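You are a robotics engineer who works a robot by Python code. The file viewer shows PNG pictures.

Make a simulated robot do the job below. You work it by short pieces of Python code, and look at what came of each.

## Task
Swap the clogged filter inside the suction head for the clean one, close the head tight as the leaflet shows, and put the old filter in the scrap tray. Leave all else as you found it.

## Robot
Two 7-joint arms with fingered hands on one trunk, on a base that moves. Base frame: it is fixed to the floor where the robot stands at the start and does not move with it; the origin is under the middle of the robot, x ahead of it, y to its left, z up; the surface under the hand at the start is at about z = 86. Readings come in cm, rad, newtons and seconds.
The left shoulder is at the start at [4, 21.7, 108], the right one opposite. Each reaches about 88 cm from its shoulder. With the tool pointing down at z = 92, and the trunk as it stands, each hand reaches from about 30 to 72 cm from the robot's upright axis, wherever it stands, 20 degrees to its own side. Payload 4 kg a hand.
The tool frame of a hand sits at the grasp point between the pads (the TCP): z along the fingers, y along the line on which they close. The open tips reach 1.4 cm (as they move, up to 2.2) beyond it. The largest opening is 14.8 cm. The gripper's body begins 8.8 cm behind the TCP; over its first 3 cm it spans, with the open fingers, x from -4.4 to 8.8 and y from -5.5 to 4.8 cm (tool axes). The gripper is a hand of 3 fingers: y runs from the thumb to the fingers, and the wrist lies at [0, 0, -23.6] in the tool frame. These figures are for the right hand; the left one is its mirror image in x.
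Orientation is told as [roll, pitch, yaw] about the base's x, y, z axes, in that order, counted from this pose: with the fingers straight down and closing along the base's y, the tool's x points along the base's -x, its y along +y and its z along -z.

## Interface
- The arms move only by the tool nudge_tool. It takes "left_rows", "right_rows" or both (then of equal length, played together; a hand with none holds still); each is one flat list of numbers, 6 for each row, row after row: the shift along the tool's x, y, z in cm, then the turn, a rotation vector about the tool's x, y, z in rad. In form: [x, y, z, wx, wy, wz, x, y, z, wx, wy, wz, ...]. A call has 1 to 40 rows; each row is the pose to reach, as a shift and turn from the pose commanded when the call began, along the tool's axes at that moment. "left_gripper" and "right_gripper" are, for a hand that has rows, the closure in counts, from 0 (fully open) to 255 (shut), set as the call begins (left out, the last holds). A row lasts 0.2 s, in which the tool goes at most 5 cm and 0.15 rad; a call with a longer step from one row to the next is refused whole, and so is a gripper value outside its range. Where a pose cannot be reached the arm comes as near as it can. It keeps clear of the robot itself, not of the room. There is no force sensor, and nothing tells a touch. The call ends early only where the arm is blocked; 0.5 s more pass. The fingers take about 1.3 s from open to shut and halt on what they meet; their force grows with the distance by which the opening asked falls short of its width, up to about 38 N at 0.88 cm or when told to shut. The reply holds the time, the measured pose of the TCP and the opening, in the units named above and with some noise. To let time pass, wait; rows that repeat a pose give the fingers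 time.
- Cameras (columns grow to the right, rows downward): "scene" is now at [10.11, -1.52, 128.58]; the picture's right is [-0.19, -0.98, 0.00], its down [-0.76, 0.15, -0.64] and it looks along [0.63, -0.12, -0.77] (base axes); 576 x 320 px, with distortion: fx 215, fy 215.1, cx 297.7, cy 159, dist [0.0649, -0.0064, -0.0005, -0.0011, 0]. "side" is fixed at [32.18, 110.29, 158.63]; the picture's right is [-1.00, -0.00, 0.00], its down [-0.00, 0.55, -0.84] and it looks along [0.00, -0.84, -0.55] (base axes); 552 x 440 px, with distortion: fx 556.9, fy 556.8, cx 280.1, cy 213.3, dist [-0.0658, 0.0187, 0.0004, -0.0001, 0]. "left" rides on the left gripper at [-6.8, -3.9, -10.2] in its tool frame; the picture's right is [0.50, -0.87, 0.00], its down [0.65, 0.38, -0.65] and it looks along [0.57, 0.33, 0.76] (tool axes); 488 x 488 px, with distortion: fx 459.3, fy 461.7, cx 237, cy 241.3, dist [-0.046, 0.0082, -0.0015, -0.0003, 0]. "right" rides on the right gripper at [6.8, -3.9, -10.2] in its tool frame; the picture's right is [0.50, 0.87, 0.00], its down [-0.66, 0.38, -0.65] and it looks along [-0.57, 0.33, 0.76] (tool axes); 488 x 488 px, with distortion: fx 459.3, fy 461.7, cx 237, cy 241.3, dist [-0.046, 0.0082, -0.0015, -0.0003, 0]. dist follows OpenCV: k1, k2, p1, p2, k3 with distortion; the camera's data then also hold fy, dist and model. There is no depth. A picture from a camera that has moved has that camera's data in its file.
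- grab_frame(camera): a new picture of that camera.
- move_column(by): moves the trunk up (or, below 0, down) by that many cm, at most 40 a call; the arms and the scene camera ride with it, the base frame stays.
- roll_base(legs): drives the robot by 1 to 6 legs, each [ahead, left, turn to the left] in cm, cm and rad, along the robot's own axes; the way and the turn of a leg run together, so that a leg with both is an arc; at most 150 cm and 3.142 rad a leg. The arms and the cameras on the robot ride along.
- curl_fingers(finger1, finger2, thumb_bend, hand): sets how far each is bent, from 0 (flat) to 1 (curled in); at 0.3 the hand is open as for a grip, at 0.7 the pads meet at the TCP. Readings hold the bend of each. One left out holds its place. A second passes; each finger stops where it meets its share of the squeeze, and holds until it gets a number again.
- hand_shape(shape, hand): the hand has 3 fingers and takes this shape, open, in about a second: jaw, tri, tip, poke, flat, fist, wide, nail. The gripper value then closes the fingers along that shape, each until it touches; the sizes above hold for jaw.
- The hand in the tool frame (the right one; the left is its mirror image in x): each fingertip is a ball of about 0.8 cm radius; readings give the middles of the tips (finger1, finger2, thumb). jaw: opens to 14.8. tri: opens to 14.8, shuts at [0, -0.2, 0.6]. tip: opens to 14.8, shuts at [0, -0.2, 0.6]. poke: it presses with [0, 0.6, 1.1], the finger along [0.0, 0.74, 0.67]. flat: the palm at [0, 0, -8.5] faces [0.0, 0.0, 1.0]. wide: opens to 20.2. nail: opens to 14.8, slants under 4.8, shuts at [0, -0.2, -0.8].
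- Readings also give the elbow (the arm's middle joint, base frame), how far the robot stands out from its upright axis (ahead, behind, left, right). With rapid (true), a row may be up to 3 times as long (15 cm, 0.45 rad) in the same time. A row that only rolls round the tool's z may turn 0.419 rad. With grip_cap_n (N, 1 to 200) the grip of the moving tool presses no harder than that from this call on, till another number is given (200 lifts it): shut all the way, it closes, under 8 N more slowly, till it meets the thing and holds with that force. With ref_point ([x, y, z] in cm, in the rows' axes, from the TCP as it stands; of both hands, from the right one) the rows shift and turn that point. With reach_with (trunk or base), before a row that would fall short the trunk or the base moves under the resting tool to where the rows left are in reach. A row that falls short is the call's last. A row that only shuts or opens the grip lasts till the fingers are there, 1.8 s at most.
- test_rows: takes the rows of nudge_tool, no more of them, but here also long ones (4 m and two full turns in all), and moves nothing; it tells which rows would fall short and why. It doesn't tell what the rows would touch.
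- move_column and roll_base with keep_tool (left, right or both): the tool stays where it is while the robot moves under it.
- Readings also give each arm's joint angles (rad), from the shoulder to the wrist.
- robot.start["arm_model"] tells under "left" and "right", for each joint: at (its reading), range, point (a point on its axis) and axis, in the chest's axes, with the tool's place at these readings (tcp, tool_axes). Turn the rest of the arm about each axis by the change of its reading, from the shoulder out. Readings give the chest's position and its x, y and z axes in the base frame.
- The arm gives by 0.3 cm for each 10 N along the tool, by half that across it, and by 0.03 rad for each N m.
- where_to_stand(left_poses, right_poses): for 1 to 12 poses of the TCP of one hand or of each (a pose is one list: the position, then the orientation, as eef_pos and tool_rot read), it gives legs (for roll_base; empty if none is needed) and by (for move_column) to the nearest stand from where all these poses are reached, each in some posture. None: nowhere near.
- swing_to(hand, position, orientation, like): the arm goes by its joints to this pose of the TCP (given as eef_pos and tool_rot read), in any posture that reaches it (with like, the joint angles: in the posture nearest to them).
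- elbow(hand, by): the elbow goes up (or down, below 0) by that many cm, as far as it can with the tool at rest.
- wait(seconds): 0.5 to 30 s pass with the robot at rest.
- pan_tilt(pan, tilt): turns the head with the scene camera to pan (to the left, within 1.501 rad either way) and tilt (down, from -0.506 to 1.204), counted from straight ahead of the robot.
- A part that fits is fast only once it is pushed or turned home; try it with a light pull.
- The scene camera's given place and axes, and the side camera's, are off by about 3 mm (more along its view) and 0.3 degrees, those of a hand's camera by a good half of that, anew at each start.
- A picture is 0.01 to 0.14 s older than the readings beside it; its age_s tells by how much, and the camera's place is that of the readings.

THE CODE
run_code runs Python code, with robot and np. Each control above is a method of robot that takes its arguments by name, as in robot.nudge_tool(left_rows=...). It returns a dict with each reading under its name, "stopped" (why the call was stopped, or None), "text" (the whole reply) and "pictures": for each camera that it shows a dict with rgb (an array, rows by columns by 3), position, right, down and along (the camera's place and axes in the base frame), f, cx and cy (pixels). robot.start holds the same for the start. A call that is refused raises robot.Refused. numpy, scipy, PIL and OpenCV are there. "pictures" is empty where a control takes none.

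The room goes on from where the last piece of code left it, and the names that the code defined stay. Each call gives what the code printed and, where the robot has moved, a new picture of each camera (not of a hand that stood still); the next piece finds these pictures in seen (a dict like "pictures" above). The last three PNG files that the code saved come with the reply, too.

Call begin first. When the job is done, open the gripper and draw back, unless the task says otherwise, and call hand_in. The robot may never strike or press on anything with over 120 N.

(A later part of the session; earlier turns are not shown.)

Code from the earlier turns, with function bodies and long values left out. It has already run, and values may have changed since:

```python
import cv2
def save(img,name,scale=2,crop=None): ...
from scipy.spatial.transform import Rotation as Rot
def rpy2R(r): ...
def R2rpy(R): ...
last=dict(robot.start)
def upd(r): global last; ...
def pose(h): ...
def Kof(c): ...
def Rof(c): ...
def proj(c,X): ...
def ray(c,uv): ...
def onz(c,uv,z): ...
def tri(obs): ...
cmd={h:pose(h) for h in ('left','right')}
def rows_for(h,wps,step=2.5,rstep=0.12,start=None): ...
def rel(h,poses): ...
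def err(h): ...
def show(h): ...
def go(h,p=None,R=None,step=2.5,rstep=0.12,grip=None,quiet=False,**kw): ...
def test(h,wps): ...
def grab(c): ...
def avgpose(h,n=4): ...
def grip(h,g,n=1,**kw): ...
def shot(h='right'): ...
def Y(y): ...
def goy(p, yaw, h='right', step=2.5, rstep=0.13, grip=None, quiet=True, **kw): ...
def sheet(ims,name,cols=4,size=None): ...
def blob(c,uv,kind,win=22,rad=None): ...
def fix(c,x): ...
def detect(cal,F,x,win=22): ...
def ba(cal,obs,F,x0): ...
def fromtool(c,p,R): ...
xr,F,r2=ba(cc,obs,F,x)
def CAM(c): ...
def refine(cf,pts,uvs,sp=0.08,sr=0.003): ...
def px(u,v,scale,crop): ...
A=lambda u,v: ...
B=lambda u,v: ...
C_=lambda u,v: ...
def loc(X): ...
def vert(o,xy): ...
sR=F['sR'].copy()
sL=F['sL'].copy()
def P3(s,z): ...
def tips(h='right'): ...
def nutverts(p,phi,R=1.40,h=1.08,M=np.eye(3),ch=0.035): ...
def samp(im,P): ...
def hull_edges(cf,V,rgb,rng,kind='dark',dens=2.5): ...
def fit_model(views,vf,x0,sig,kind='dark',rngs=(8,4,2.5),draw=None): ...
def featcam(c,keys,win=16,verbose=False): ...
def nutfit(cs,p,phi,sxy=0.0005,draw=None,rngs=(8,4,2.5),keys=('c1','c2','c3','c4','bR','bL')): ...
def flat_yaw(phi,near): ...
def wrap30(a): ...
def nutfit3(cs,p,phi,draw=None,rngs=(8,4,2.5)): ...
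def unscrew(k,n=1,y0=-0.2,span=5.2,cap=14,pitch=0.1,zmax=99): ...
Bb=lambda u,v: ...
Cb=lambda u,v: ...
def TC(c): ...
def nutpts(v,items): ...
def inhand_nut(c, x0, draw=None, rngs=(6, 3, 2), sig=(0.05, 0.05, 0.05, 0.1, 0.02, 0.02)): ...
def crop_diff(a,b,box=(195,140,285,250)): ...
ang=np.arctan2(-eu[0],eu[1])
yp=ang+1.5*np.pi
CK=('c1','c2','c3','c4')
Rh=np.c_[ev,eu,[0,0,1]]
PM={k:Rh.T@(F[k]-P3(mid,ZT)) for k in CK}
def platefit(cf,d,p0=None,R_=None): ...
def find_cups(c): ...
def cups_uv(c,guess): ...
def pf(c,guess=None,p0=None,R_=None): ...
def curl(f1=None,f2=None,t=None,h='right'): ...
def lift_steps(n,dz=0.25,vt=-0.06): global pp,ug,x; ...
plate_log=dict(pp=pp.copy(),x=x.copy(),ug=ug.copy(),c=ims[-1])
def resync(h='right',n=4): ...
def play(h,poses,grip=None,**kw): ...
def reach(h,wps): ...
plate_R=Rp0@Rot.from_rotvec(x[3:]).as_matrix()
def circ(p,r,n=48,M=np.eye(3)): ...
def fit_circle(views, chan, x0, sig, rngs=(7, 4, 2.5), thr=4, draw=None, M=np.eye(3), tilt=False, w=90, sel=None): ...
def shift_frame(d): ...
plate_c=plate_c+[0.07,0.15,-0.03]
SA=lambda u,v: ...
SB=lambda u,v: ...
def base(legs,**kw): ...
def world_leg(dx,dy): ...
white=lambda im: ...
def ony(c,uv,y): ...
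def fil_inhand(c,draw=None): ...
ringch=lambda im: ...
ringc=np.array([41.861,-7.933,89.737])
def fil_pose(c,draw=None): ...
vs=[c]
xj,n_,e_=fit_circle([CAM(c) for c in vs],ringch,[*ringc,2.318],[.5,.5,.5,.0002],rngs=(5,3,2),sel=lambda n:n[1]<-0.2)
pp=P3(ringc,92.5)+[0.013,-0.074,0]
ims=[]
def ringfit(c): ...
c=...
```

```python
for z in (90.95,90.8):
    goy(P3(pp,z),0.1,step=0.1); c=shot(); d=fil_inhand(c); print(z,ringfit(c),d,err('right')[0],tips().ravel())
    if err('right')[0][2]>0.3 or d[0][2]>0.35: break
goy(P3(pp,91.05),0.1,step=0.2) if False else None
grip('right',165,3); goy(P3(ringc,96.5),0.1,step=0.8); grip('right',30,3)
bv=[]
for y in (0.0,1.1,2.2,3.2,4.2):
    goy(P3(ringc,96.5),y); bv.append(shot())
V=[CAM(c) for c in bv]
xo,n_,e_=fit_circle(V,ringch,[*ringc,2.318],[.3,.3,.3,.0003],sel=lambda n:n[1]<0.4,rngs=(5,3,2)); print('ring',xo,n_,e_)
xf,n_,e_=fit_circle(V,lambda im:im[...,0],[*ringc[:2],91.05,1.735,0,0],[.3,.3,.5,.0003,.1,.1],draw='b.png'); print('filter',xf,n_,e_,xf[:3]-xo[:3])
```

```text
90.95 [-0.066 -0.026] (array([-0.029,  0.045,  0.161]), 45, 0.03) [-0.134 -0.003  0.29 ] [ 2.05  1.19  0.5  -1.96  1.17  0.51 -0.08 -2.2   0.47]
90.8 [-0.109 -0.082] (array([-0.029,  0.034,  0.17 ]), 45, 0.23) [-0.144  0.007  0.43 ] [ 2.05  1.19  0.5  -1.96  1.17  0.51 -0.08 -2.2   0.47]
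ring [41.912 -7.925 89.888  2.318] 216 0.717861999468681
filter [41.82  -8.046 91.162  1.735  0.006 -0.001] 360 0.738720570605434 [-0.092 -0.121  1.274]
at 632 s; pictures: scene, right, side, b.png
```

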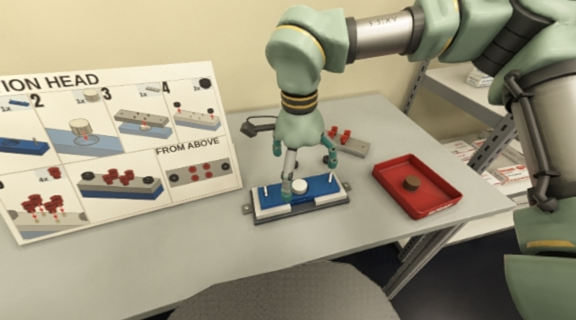

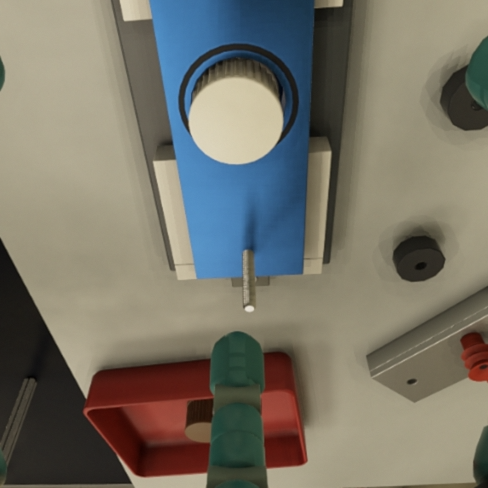

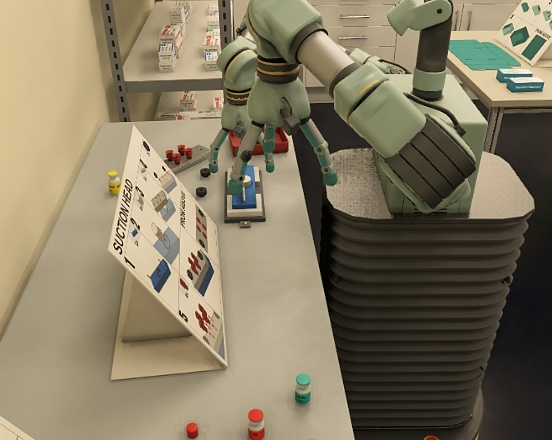

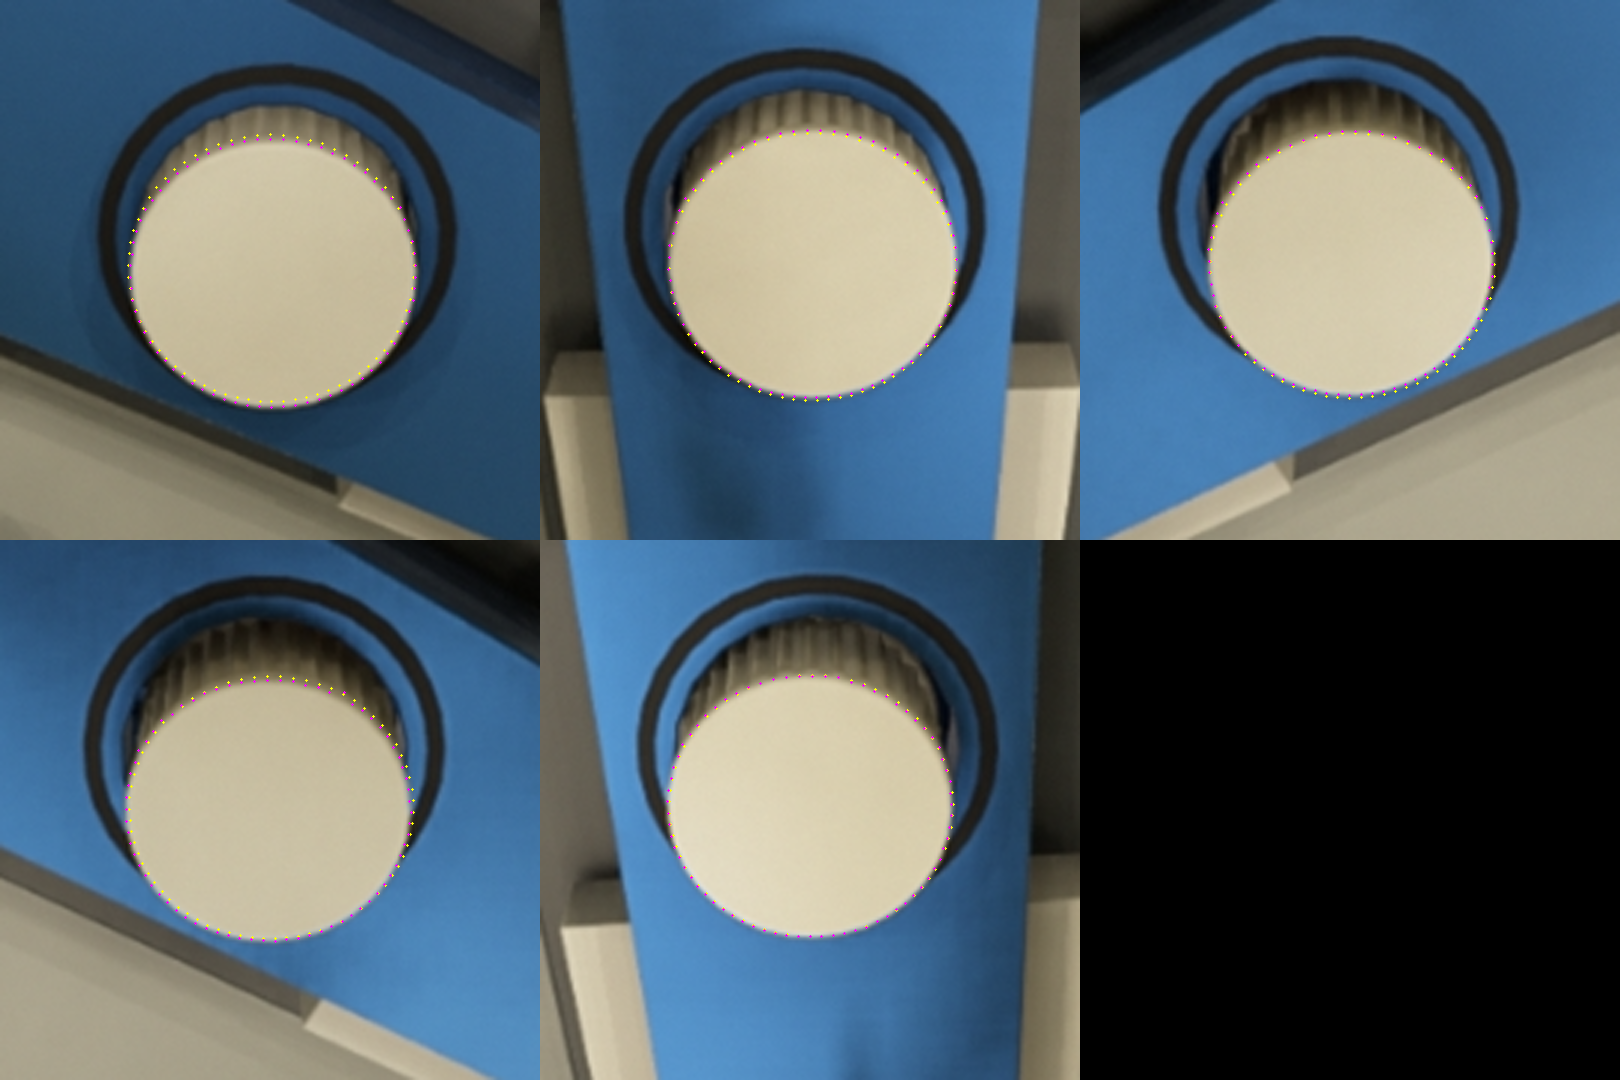

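```python
grip('right',168,3)
pp=np.array([41.90,-7.93,91.3])
goy(P3(pp,93),2.2,step=1); goy(pp,2.2,step=0.4)
vs=[]
for y in (4.3,2.2,0.1):
    goy(pp,y); vs.append(shot())
V=[CAM(c) for c in vs]
xo,n_,e_=fit_circle(V,ringch,[*ringc,2.318],[.3,.3,.3,.0003],sel=lambda n:n[1]<0.3,rngs=(5,3,2)); print('ring',xo,n_,e_,err('right')[0])
xf,n_,e_=fit_circle(V,lambda im:im[...,0],[*ringc[:2],91.05,1.735],[.3,.3,.5,.0003]); print('filter',xf,xf[:3]-xo[:3])
goy(np.array([xo[0],xo[1],xo[2]+1.5]),0.1,step=0.1)
def fil_off(c):
    cf=CAM(c)
    a=fit_circle([cf],ringch,[*xo[:3],2.318],[.3,.3,.0003,.0003],sel=lambda n:n[1]<-0.2,rngs=(5,3,2))[0]
    b=fit_circle([cf],lambda im:im[...,0],[*xo[:2],xo[2]+1.29,1.735],[.3,.3,.0003,.0003])[0]
    return b[:2]-a[:2],a[:2]-c['cp'][:2]
ims=[]
for g in (168,190,199,185,165):
    grip('right',g,3); c=shot(); ims.append(c); print(g,fil_off(c),tips().ravel())
sheet([c['rgb'][60:280,130:350] for c in ims],'a.png',3,(600,600))
```

```text
ring [41.901 -7.909 89.789  2.318] 110 0.4843364642066026 [-0.21  0.04  0.07]
filter [41.792 -8.011 91.098  1.735] [-0.109 -0.101  1.309]
168 (array([-0.098, -0.115]), array([ 0.035, -0.009])) [ 2.81  1.57  0.62 -2.97  1.59  0.64  0.01 -3.32  0.57]
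190 (array([-0.034, -0.085]), array([0.03 , 0.003])) [ 2.4   1.35  0.63 -2.39  1.41  0.61  0.05 -2.72  0.58]
199 (array([ 0.024, -0.107]), array([0.029, 0.003])) [ 1.93  1.12  0.47 -1.86  1.15  0.45 -0.03 -2.39  0.5 ]
185 (array([-0.013, -0.103]), array([ 0.028, -0.003])) [ 2.38  1.37  0.55 -2.42  1.38  0.65  0.01 -2.86  0.64]
165 (array([-0.019, -0.098]), array([ 0.036, -0.01 ])) [ 2.83  1.71  0.65 -2.89  1.69  0.51  0.02 -3.35  0.57]
at 658 s; pictures: scene, right, side, a.png
```

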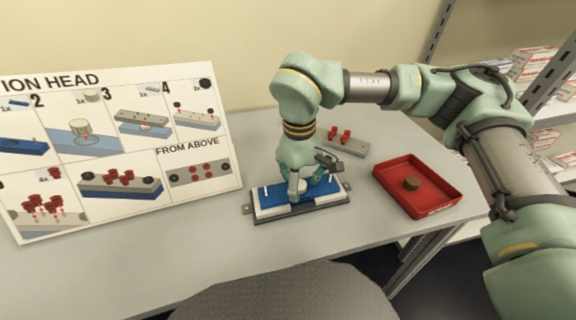

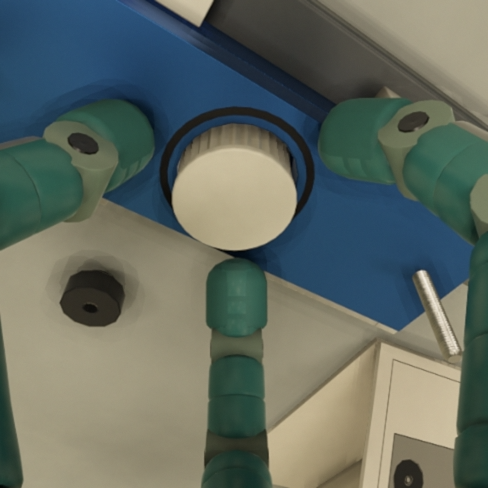

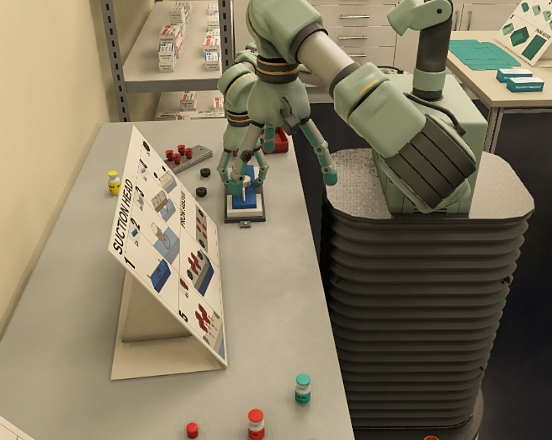

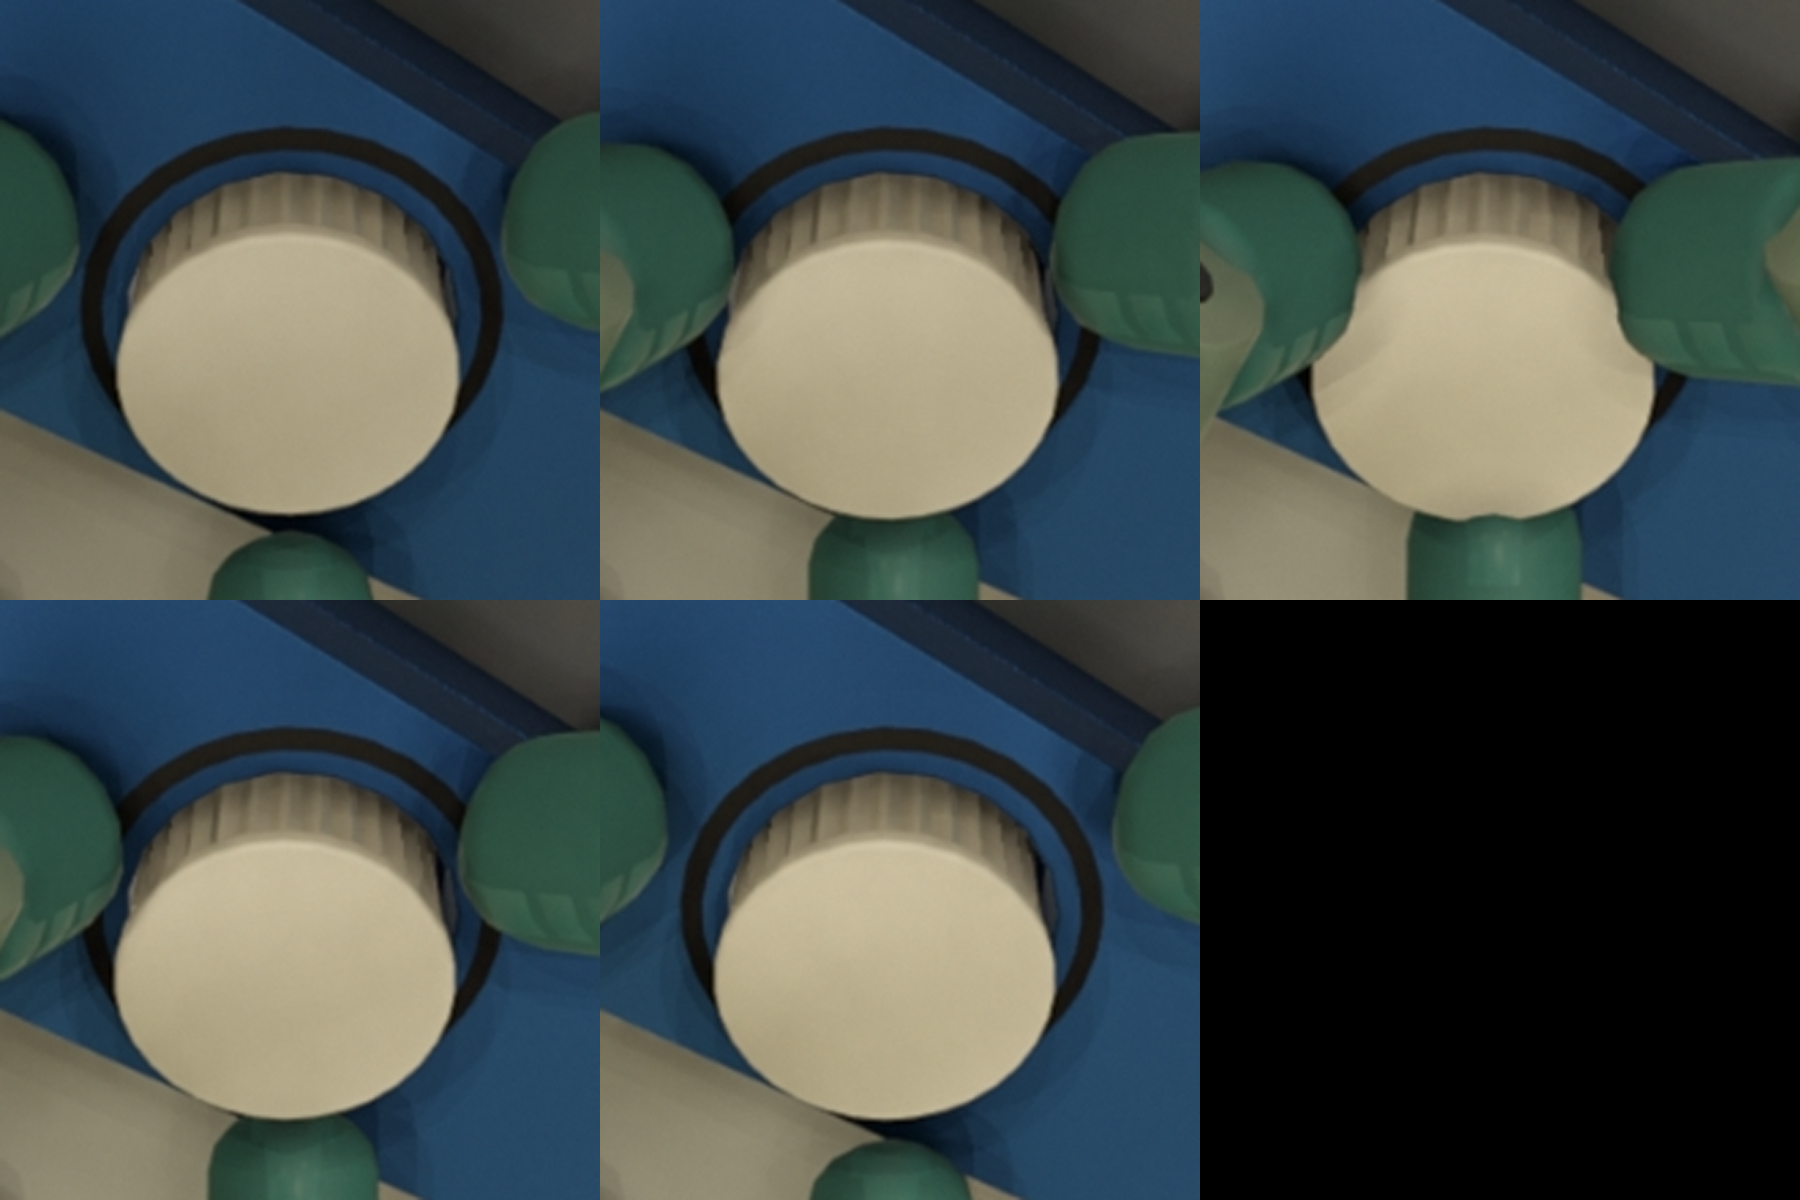

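```python
pp=cmd['right'][0].copy()+[0.0,0.08,-0.08]
goy(pp,0.1,step=0.1)
grip('right',188,2); grip('right',198,3); c=shot(); d,_=fil_off(c); print(d)
for it in range(3):
    if np.linalg.norm(d)<0.035: break
    pp=pp-np.r_[0.8*d,0]; goy(pp,0.1,step=0.1); c=shot(); d,_=fil_off(c); print(d)
for g in (186,165):
    grip('right',g,3); c=shot(); print(g,fil_off(c))
goy(P3(ringc,96.5),0.1,step=0.8); grip('right',30,3)
bv=[]
for y in (0.0,1.1,2.2,3.2,4.2):
    goy(P3(ringc,96.5),y); bv.append(shot())
V=[CAM(c) for c in bv]
xo,n_,e_=fit_circle(V,ringch,[*ringc,2.318],[.3,.3,.3,.0003],sel=lambda n:n[1]<0.4,rngs=(5,3,2)); print('ring',xo,n_,e_)
xf,n_,e_=fit_circle(V,lambda im:im[...,0],[*ringc[:2],91.05,1.735,0,0],[.3,.3,.5,.0003,.1,.1],draw='b.png'); print('filter',xf,n_,e_,xf[:3]-xo[:3])
ob=detect(V,F,np.zeros(6),14)
for k in ('sR','sL','bR','bL'):
    o=[(V[i],b) for i,kk,b in ob if kk==k]
    if len(o)>1: X,e=tri(o); print(k,X-F[k],e)
```

```text
[0.074 0.025]
[0.031 0.001]
186 (array([0.034, 0.006]), array([-0.001, -0.127]))
165 (array([0.027, 0.009]), array([ 0.003, -0.132]))
ring [41.954 -7.926 89.817  2.318] 216 0.49319038640607504
filter [41.993 -7.909 91.113  1.736  0.009 -0.013] 360 0.4854677817816457 [0.039 0.017 1.296]
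sR [0.083 0.254 0.251] [0.003 0.003]
sL [-0.01   0.072 -0.371] [0.118 0.083 0.198]
at 678 s; pictures: scene, right, side, b.png
```

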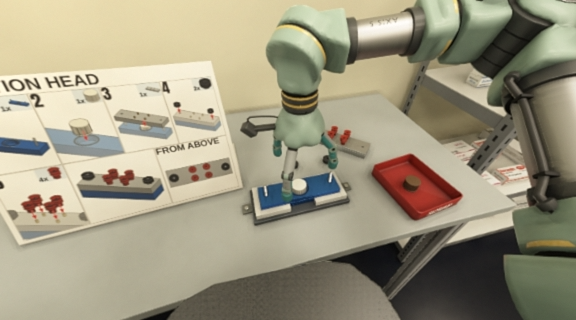

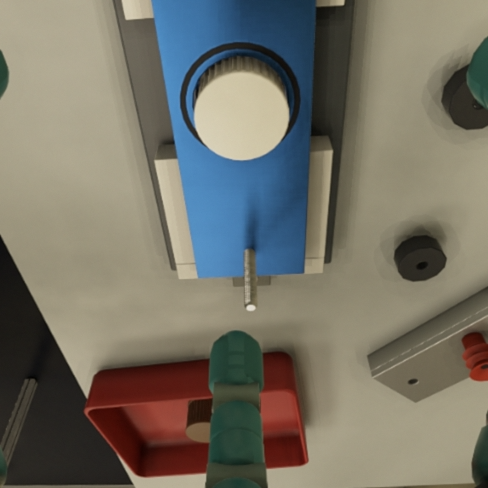

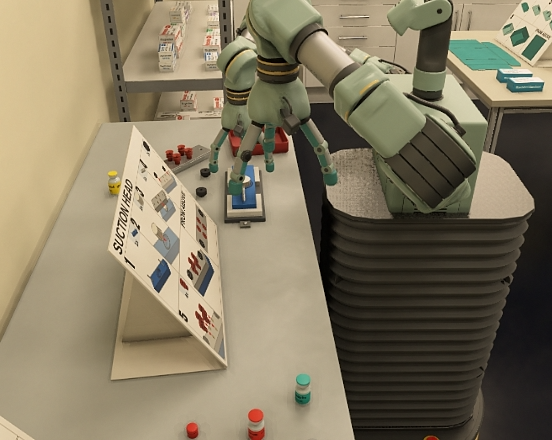

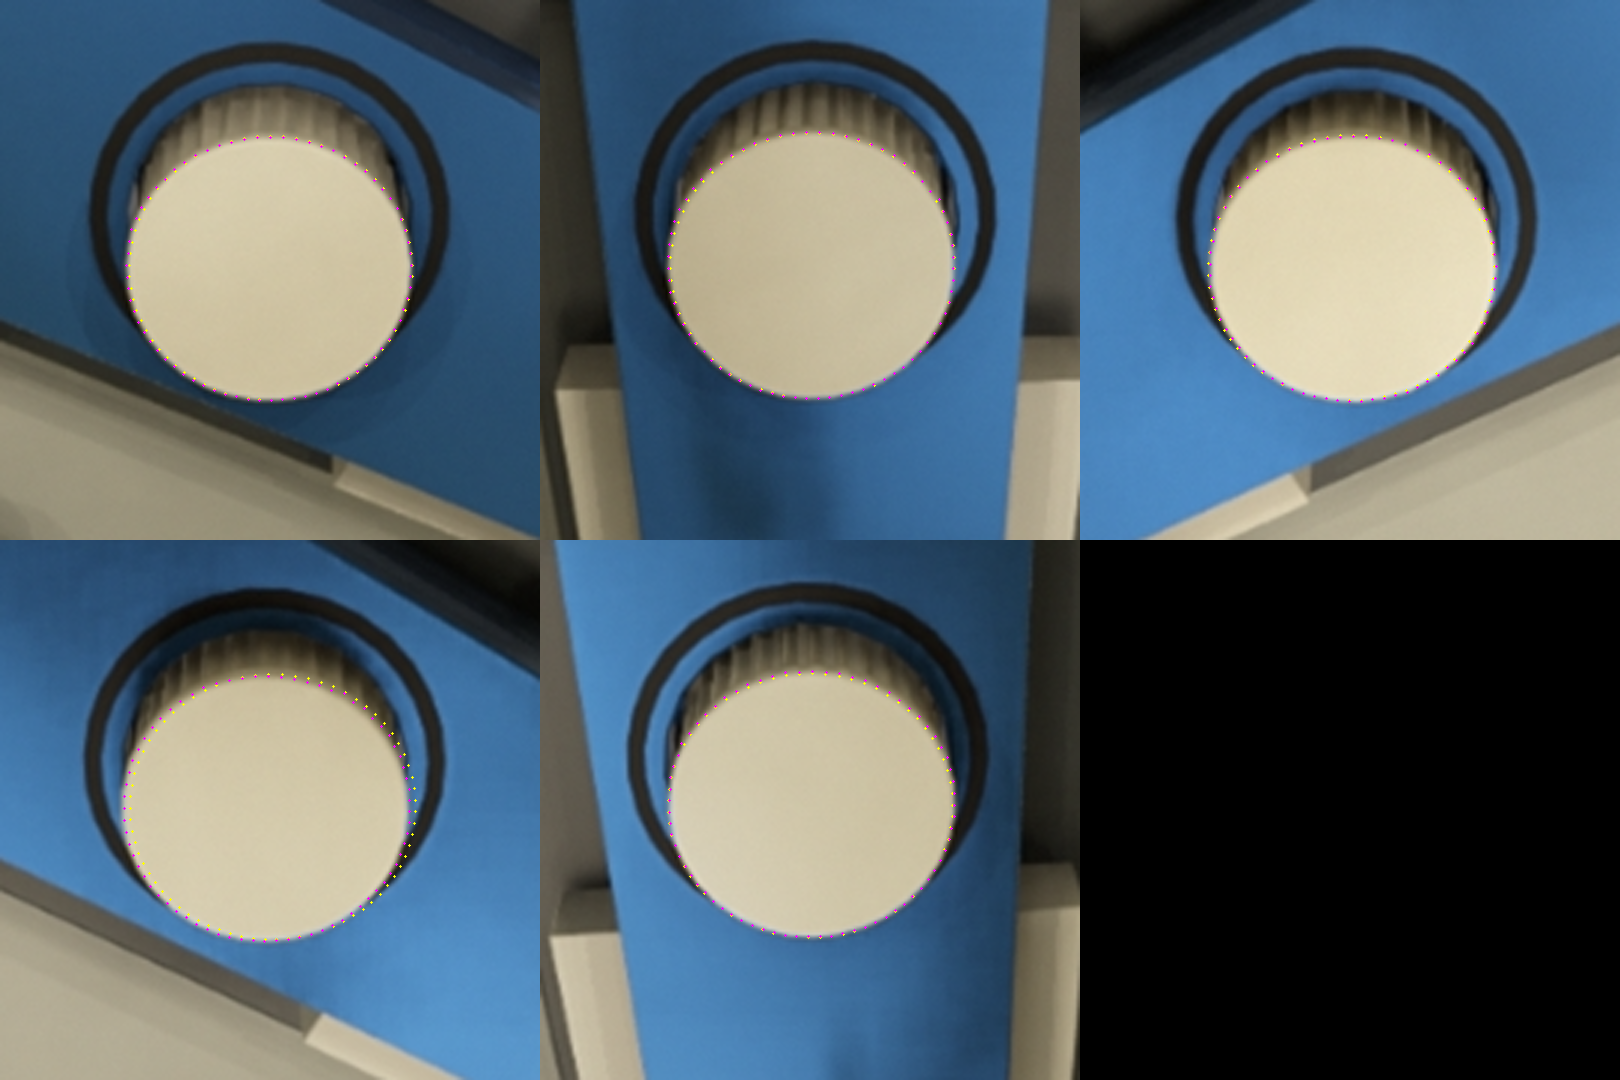

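```python
def stud_meas(s,z=97,yaws=(4.3,2.2,0.1),name=None):
    vs=[]
    for y in yaws:
        goy(P3(s,z),y); vs.append(shot())
    V=[CAM(c) for c in vs]; o=[]
    ims=[]
    for cf in V:
        uv=proj(cf,s)[0]; k=10; u0,v0=int(uv[0])-25,int(uv[1])-40
        im=cv2.resize(np.ascontiguousarray(cf['rgb'][v0:v0+60,u0:u0+50]),None,fx=k,fy=k,interpolation=cv2.INTER_CUBIC)
        for q in proj(cf,circ(s,0.21,16)): cv2.circle(im,tuple(np.round((q-[u0,v0]+0.5)*k-0.5).astype(int)),2,(255,0,0),-1)
        ims.append(im)
    return vs,ims
vR,i1=stud_meas(sR); vL,i2=stud_meas(sL,yaws=(0.1,2.2,4.3))
sheet(i1+i2,'a.png',3)
```

```text
at 698 s; pictures: scene, right, side, a.png
```

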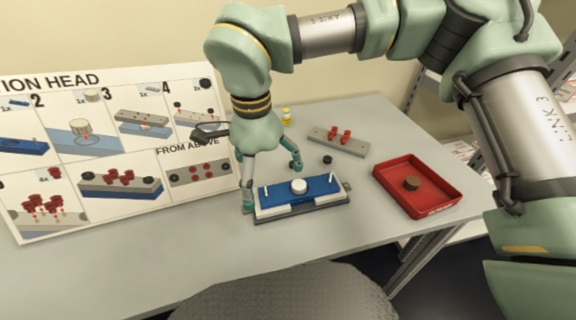

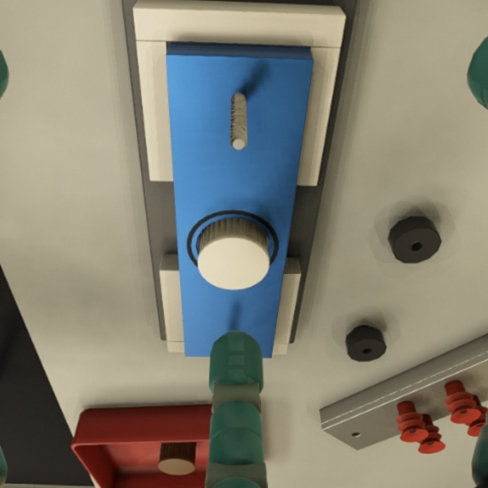

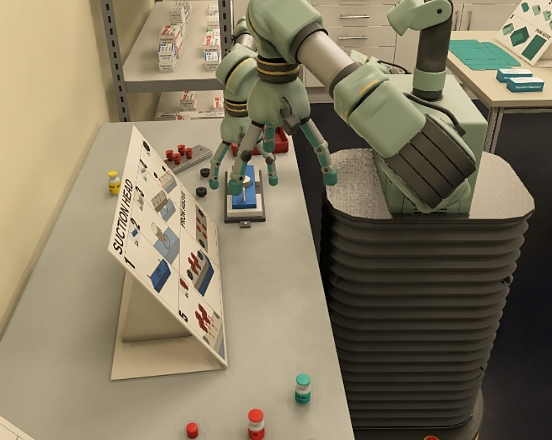

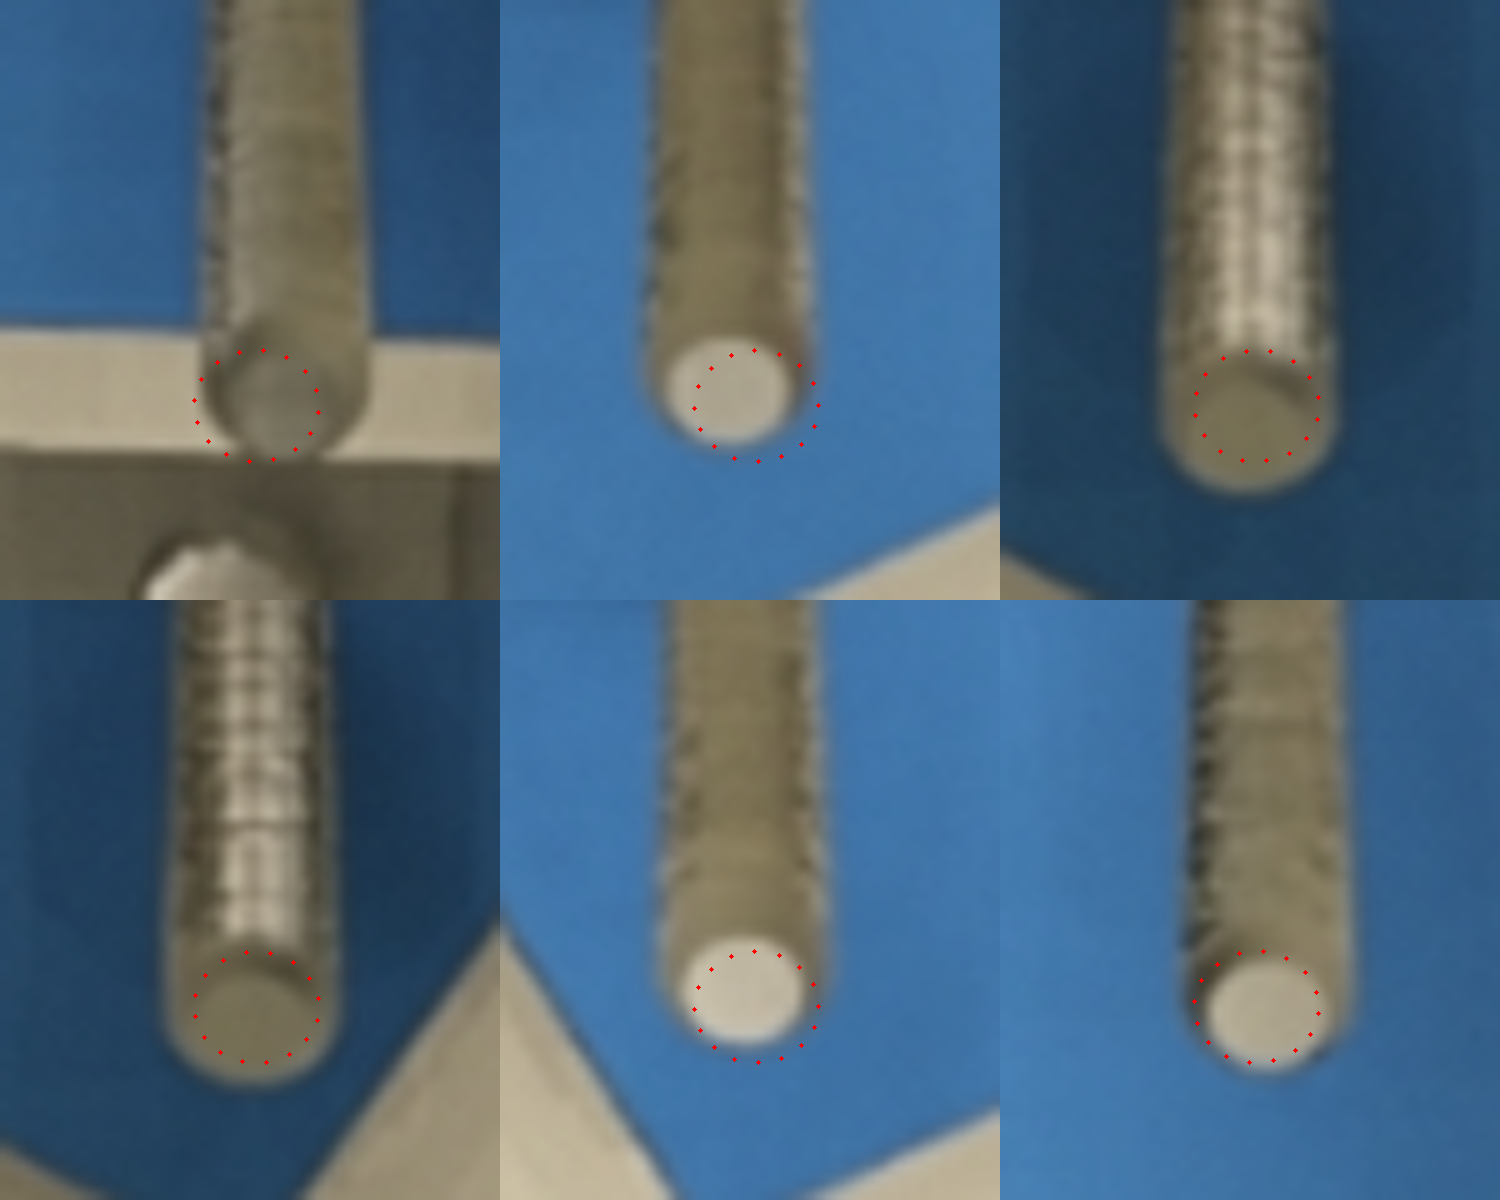

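```python
def stud_tri(vs,s,pts):
    o=[]
    for c,p in zip(vs,pts):
        cf=CAM(c); uv=proj(cf,s)[0]; o.append((cf,px(p[0],p[1],10,(int(uv[0])-25,int(uv[1])-40))))
    return tri(o)
XR,e=stud_tri(vR,sR,[(285,405),(228,390),(248,432)]); print(XR-sR,e)
XL,e=stud_tri(vL,sL,[(252,425),(243,390),(268,413)]); print(XL-sL,e)
d=-((XR-sR)+(XL-sL))/2; shift_frame(d); XR+=d; XL+=d; print(d,np.arctan2(-(XL-XR)[0],(XL-XR)[1]),ang)
# to the plate
yq=yp+np.arctan2((plate_R@Rh.T)[1,0],(plate_R@Rh.T)[0,0]); print(yq,plate_c)
goy([50,-14,100],4.0,step=2); 
tq=plate_c+0.92*plate_R[:,0]
goy(P3(tq,99),yq,step=1.5,grip=80); curl(0.42,0.42,0.42)
goy(P3(tq,90.5),yq,step=1); c=shot()
def cups_guess(c,pc,Rp): return proj(CAM(c),np.array([pc+Rp@PM[k] for k in CK]))
x,u_=pf(c,cups_guess(c,plate_c,plate_R),plate_c,plate_R); print(x)
# left observer
pl,Rl=pose('left'); print(pl,cmd['left'][0])
```

```text
[0.096 0.039 0.02 ] [0.012 0.02  0.012]
[0.058 0.01  0.014] [0.013 0.023 0.025]
[-0.077 -0.024 -0.017] 0.07632845325838664 0.07377966525913794
4.007144230465215 [ 60.316 -24.209  87.906]
[-0.054 -0.216 -0.126 -0.008  0.003 -0.001]
[ 32.82  34.03 116.97] [ 33.  34. 117.]
at 706 s; pictures: scene, right, side
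```

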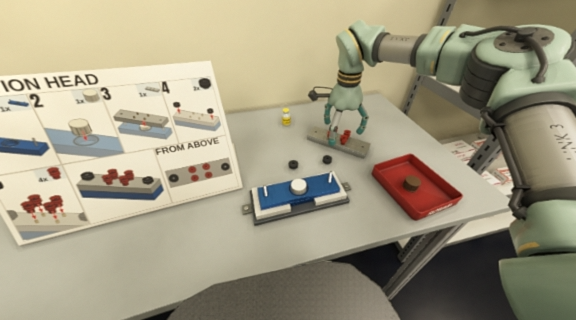

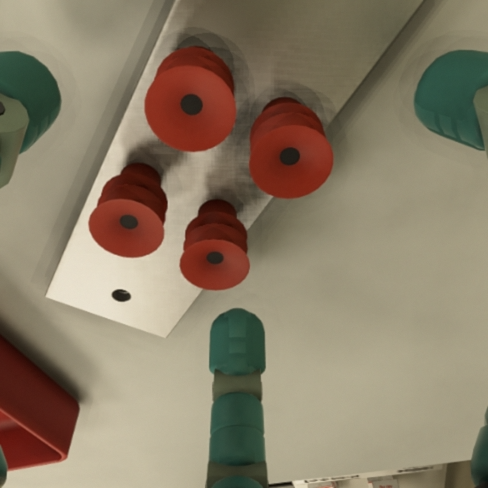

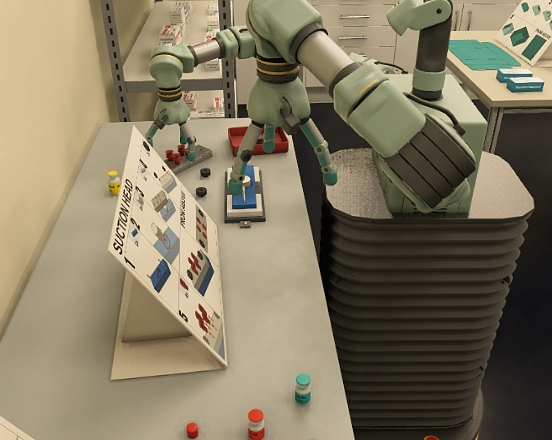

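```python
plate_c=plate_c+plate_R@x[:3]
tq=plate_c+1.0*plate_R[:,0]
goy(P3(tq,88.2),yq,step=0.6); c=shot(); x,u_=pf(c,cups_guess(c,plate_c,plate_R),plate_c,plate_R); print(x,err('right')[0])
plate_c=plate_c+plate_R@x[:3]; tq=plate_c+1.0*plate_R[:,0]; print(plate_c)
goy(P3(tq,plate_c[2]-0.52),yq,step=0.3); c=shot(); x,u_=pf(c,cups_guess(c,plate_c,plate_R),plate_c,plate_R); print(x,err('right')[0],tips().ravel())
for f,t in ((0.47,0.45),(0.49,0.49),(0.51,0.52),(0.52,0.56)):
    curl(f,f,t); c=shot(); x,u_=pf(c,u_,plate_c,plate_R); print(f,t,x,tips().ravel(),last['right_bend'],err('right')[0])
p=cmd['right'][0].copy()
for dz in (0.3,0.7,1.5):
    goy(p+[0,0,dz],yq,step=0.2); c=shot(); x,u_=pf(c,u_,plate_c,plate_R); print(dz,x,tips().ravel(),err('right')[0])
    if x[2]<dz-0.3: break
print(u_-plate_log['ug'])
```

```text
[-0.116  0.024 -0.001 -0.005  0.001 -0.001] [0.074 0.077 0.22 ]
[ 60.062 -24.245  87.78 ]
[-0.062  0.067  0.008 -0.004  0.001 -0.001] [-0.044 -0.107  0.28 ] [ 5.22  3.    0.57 -5.09  2.99  0.62  0.06 -5.92  0.61]
0.47 0.45 [-0.055  0.073  0.03  -0.004  0.003 -0.009] [ 4.3   2.5   0.64 -5.17  2.84  0.4   0.01 -5.46  0.59] [0.47, 0.42, 0.45] [0.006 0.063 0.34 ]
0.49 0.49 [-0.214  0.009 -0.019  0.     0.003  0.009] [ 4.99  2.56  0.67 -3.96  2.3   0.64 -0.04 -4.6   0.62] [0.44, 0.49, 0.5] [0.076 0.243 0.18 ]
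0.51 0.52 [-0.093  0.224 -0.082  0.005  0.014  0.053] [ 3.48  2.18  0.63 -3.41  2.54  0.72 -0.03 -4.27  0.57] [0.52, 0.51, 0.51] [-0.054 -0.037  0.34 ]
0.52 0.56 [-0.357 -0.053 -0.017 -0.008 -0.033 -0.052] [ 3.58  2.19  0.6  -4.05  1.77  0.5  -0.05 -4.63  0.7 ] [0.52, 0.51, 0.52] [0.086 0.023 0.33 ]
0.3 [-0.482 -0.044  0.237 -0.005 -0.04  -0.044] [ 3.56  2.03  0.57 -4.02  1.88  0.45  0.03 -4.67  0.81] [ 0.056 -0.017  0.11 ]
0.7 [-0.563 -0.03   0.579 -0.017 -0.052 -0.045] [ 3.64  2.14  0.53 -3.94  1.73  0.48  0.04 -4.92  0.87] [ 0.056  0.073 -0.   ]
1.5 [-0.566 -0.034  1.374 -0.019 -0.051 -0.046] [ 3.64  2.14  0.53 -3.94  1.73  0.48  0.04 -4.92  0.87] [-0.034 -0.027  0.19 ]
[[-29.107 -30.662]
 [-30.194 -18.241]
 [-31.851 -23.391]
 [-31.444 -12.725]]
at 716 s; pictures: scene, right, side
```

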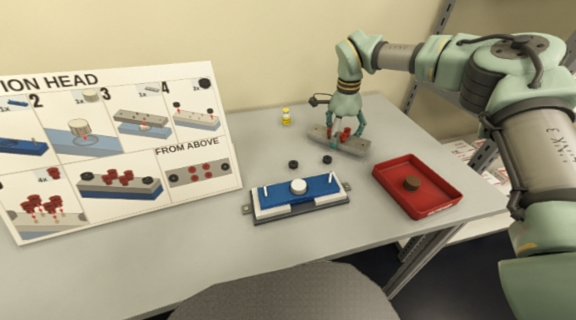

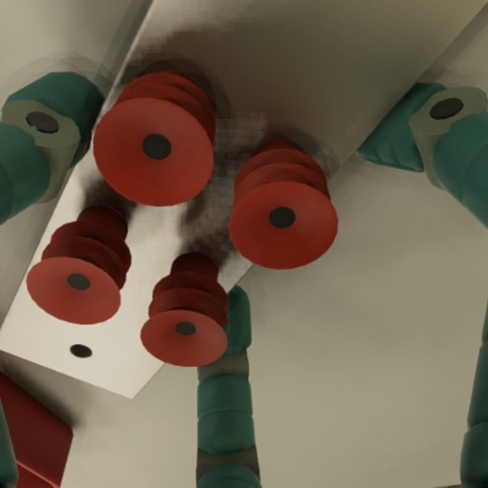

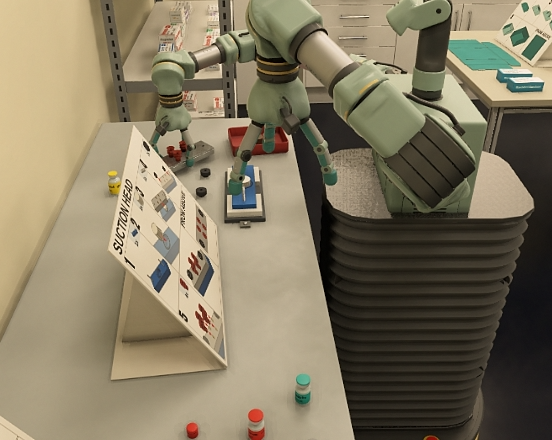

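```python
goy(p+[0,0,0.25],yq,step=0.2); c=shot(); x,u_=pf(c,u_,plate_c,plate_R); print(x,err('right')[0])
curl(0.47,0.47,0.44); curl(0.41,0.41,0.40)
goy(p+[0,0,0.6],yq,step=0.2); c=shot(); x,u_=pf(c,u_,plate_c,plate_R); print(x,tips().ravel())
plate_c=plate_c+plate_R@x[:3]; plate_R=plate_R@Rot.from_euler('z',x[5]).as_matrix(); yq+=x[5]
tq=plate_c+0.95*plate_R[:,0]
goy(P3(tq,plate_c[2]-0.27),yq,step=0.3); c=shot(); x,u_=pf(c,cups_guess(c,plate_c,plate_R),plate_c,plate_R); print(x,err('right')[0],tips().ravel(),cmd['right'][0])
for f,t in ((0.47,0.45),(0.49,0.49),(0.51,0.52),(0.52,0.56)):
    curl(f,f,t); c=shot(); x,u_=pf(c,u_,plate_c,plate_R); print(f,t,x,tips().ravel(),last['right_bend'],err('right')[0])
p=cmd['right'][0].copy()
for dz in (0.3,0.7,1.5):
    goy(p+[0,0,dz],yq,step=0.2); c=shot(); x,u_=pf(c,u_,plate_c,plate_R); print(dz,x,tips().ravel(),err('right')[0])
    if x[2]<dz-0.3: break
print(u_-plate_log['ug'])
```

```text
[-0.572 -0.044  0.136 -0.007 -0.048 -0.044] [ 0.046 -0.087  0.38 ]
[-0.494 -0.099  0.122 -0.003  0.003 -0.049] [ 5.32  3.07  0.58 -5.32  3.15  0.58  0.   -6.29  0.61]
[ 0.031 -0.019 -0.039  0.001  0.002 -0.002] [0.055 0.02  0.137] [ 5.32  3.07  0.58 -5.32  3.15  0.58  0.   -6.29  0.61] [ 60.315 -24.65   87.633]
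0.47 0.45 [-0.122  0.042 -0.034 -0.     0.001 -0.009] [ 4.42  2.55  0.57 -4.27  2.42  0.57  0.02 -5.53  0.62] [0.47, 0.48, 0.45] [ 0.005 -0.01   0.137]
0.49 0.49 [-0.262  0.048 -0.044  0.001  0.003 -0.01 ] [ 4.21  2.43  0.6  -4.49  2.55  0.53 -0.03 -4.67  0.63] [0.48, 0.47, 0.49] [-0.035  0.03   0.157]
0.51 0.52 [-0.047  0.138  0.029  0.002  0.004  0.015] [ 3.88  2.26  0.5  -3.76  2.49  0.63  0.02 -4.19  0.59] [0.5, 0.5, 0.51] [-0.025 -0.01   0.087]
0.52 0.56 [-0.531 -0.023 -0.169 -0.003 -0.028 -0.043] [ 3.42  1.99  0.79 -3.94  1.68  0.61  0.01 -4.71  0.93] [0.53, 0.51, 0.53] [-0.005  0.01   0.287]
0.3 [-0.623 -0.008  0.121 -0.001 -0.044 -0.039] [ 3.48  2.    0.59 -3.94  1.68  0.61 -0.03 -4.83  0.93] [ 0.035  0.02  -0.023]
0.7 [-0.714 -0.007  0.473 -0.002 -0.064 -0.036] [ 3.44  1.92  0.6  -3.76  1.55  0.64 -0.03 -4.88  0.92] [0.025 0.16  0.017]
1.5 [-0.715 -0.01   1.27  -0.002 -0.064 -0.036] [ 3.44  1.92  0.6  -3.76  1.55  0.64 -0.03 -4.88  0.92] [-0.045  0.04   0.257]
[[-34.565 -41.888]
 [-37.275 -29.981]
 [-32.249 -36.331]
 [-34.072 -25.361]]
at 730 s; pictures: scene, right, side
```

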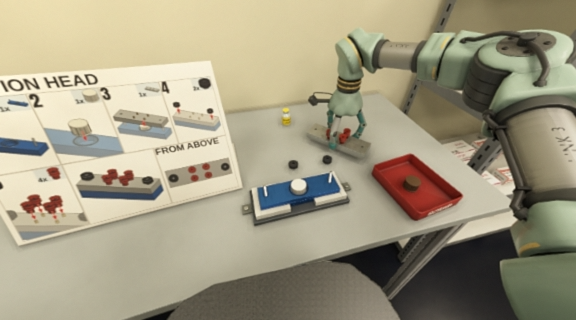

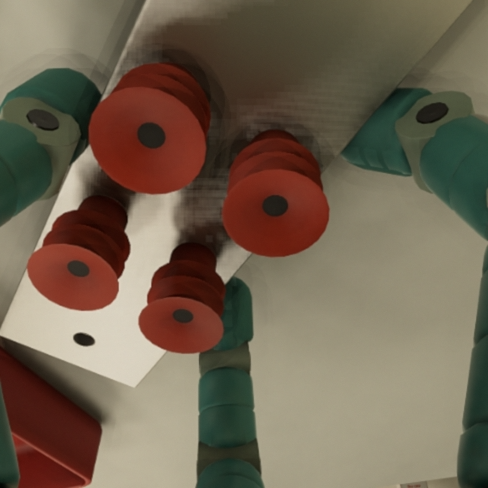

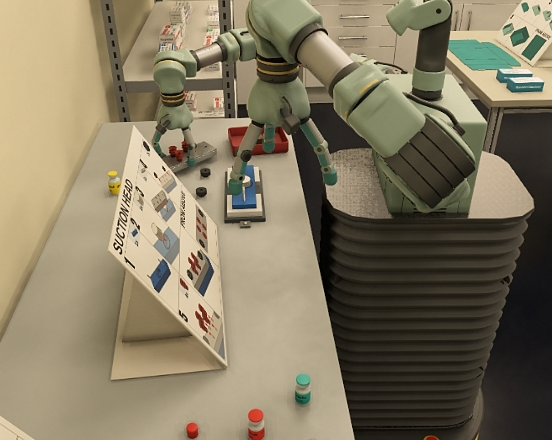

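```python
goy(p+[0,0,0.3],yq,step=0.2); c=shot(); x,u_=pf(c,u_,plate_c,plate_R); print(x,err('right')[0])
curl(0.47,0.47,0.44); curl(0.41,0.41,0.40)
goy(p+[0,0,0.4],yq,step=0.2); c=shot(); x,u_=pf(c,u_,plate_c,plate_R); print(x,tips().ravel())
plate_c=plate_c+plate_R@x[:3]; plate_R=plate_R@Rot.from_euler('z',x[5]).as_matrix(); yq+=x[5]
tq=plate_c+1.0*plate_R[:,0]
goy(P3(tq,plate_c[2]-0.4),yq,step=0.3); c=shot(); x,u_=pf(c,cups_guess(c,plate_c,plate_R),plate_c,plate_R); print(x,err('right')[0],tips().ravel(),cmd['right'][0])
for f,t in ((0.47,0.45),(0.50,0.46),(None,0.52),(None,0.58)):
    r=curl(f,f,t); c=shot(); x,u_=pf(c,u_,plate_c,plate_R); print(f,t,x,tips().ravel(),last['right_bend'],err('right')[0],[k for k in r if k not in robot.start])
p=cmd['right'][0].copy()
for dz in (0.3,0.7,1.2):
    goy(p+[0,0,dz],yq,step=0.2); c=shot(); x,u_=pf(c,u_,plate_c,plate_R); print(dz,x,tips().ravel(),err('right')[0])
    if x[2]<dz-0.3: break
print(u_-plate_log['ug'])
```

```text
[-0.715 -0.006  0.069 -0.002 -0.064 -0.036] [0.055 0.01  0.277]
[-0.556 -0.026 -0.047  0.     0.002 -0.038] [ 5.31  3.11  0.61 -5.39  3.05  0.57  0.   -6.31  0.58]
[-0.003  0.007  0.006  0.003  0.001 -0.003] [-0.141  0.04   0.174] [ 5.31  3.11  0.61 -5.39  3.05  0.57  0.   -6.31  0.58] [ 59.901 -24.35   87.456]
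0.47 0.45 [-0.05   0.017  0.046  0.003  0.001 -0.002] [ 4.34  2.45  0.48 -4.43  2.59  0.62  0.06 -5.45  0.6 ] [0.48, 0.47, 0.45] [-0.121 -0.     0.154] []
0.5 0.46 [-0.763 -0.023  0.02   0.003  0.     0.007] [ 3.93  2.37  0.55 -4.43  2.59  0.62  0.01 -5.3   0.56] [0.5, 0.47, 0.46] [-0.151  0.05   0.164] []
None 0.52 [-0.161 -0.028  0.047  0.002  0.004 -0.004] [ 3.81  2.23  0.61 -3.99  2.17  0.59  0.   -4.34  0.61] [0.5, 0.5, 0.5] [-0.131  0.03   0.154] []
None 0.58 [ 0.218 -0.038 -0.096 -0.    -0.017 -0.006] [ 3.95  2.64  0.62 -4.06  2.55  0.57  0.07 -4.02  0.92] [0.49, 0.49, 0.56] [-0.181  0.14   0.374] []
0.3 [-0.19   0.023  0.179 -0.001 -0.061  0.016] [ 3.95  2.26  0.53 -3.81  2.27  0.51 -0.01 -4.4   0.96] [-0.201  0.12   0.094]
0.7 [-0.288  0.032  0.518  0.002 -0.08   0.021] [ 4.07  2.18  0.5  -3.77  2.13  0.48 -0.01 -4.4   0.96] [-0.001  0.08  -0.016]
1.2 [-0.29   0.033  1.02   0.003 -0.08   0.021] [ 4.07  2.18  0.5  -3.77  2.13  0.48 -0.01 -4.4   0.96] [-0.111  0.04   0.264]
[[-26.313 -30.472]
 [-24.992 -23.532]
 [-16.26  -23.946]
 [-17.029 -16.223]]
at 745 s; pictures: scene, right, side
```

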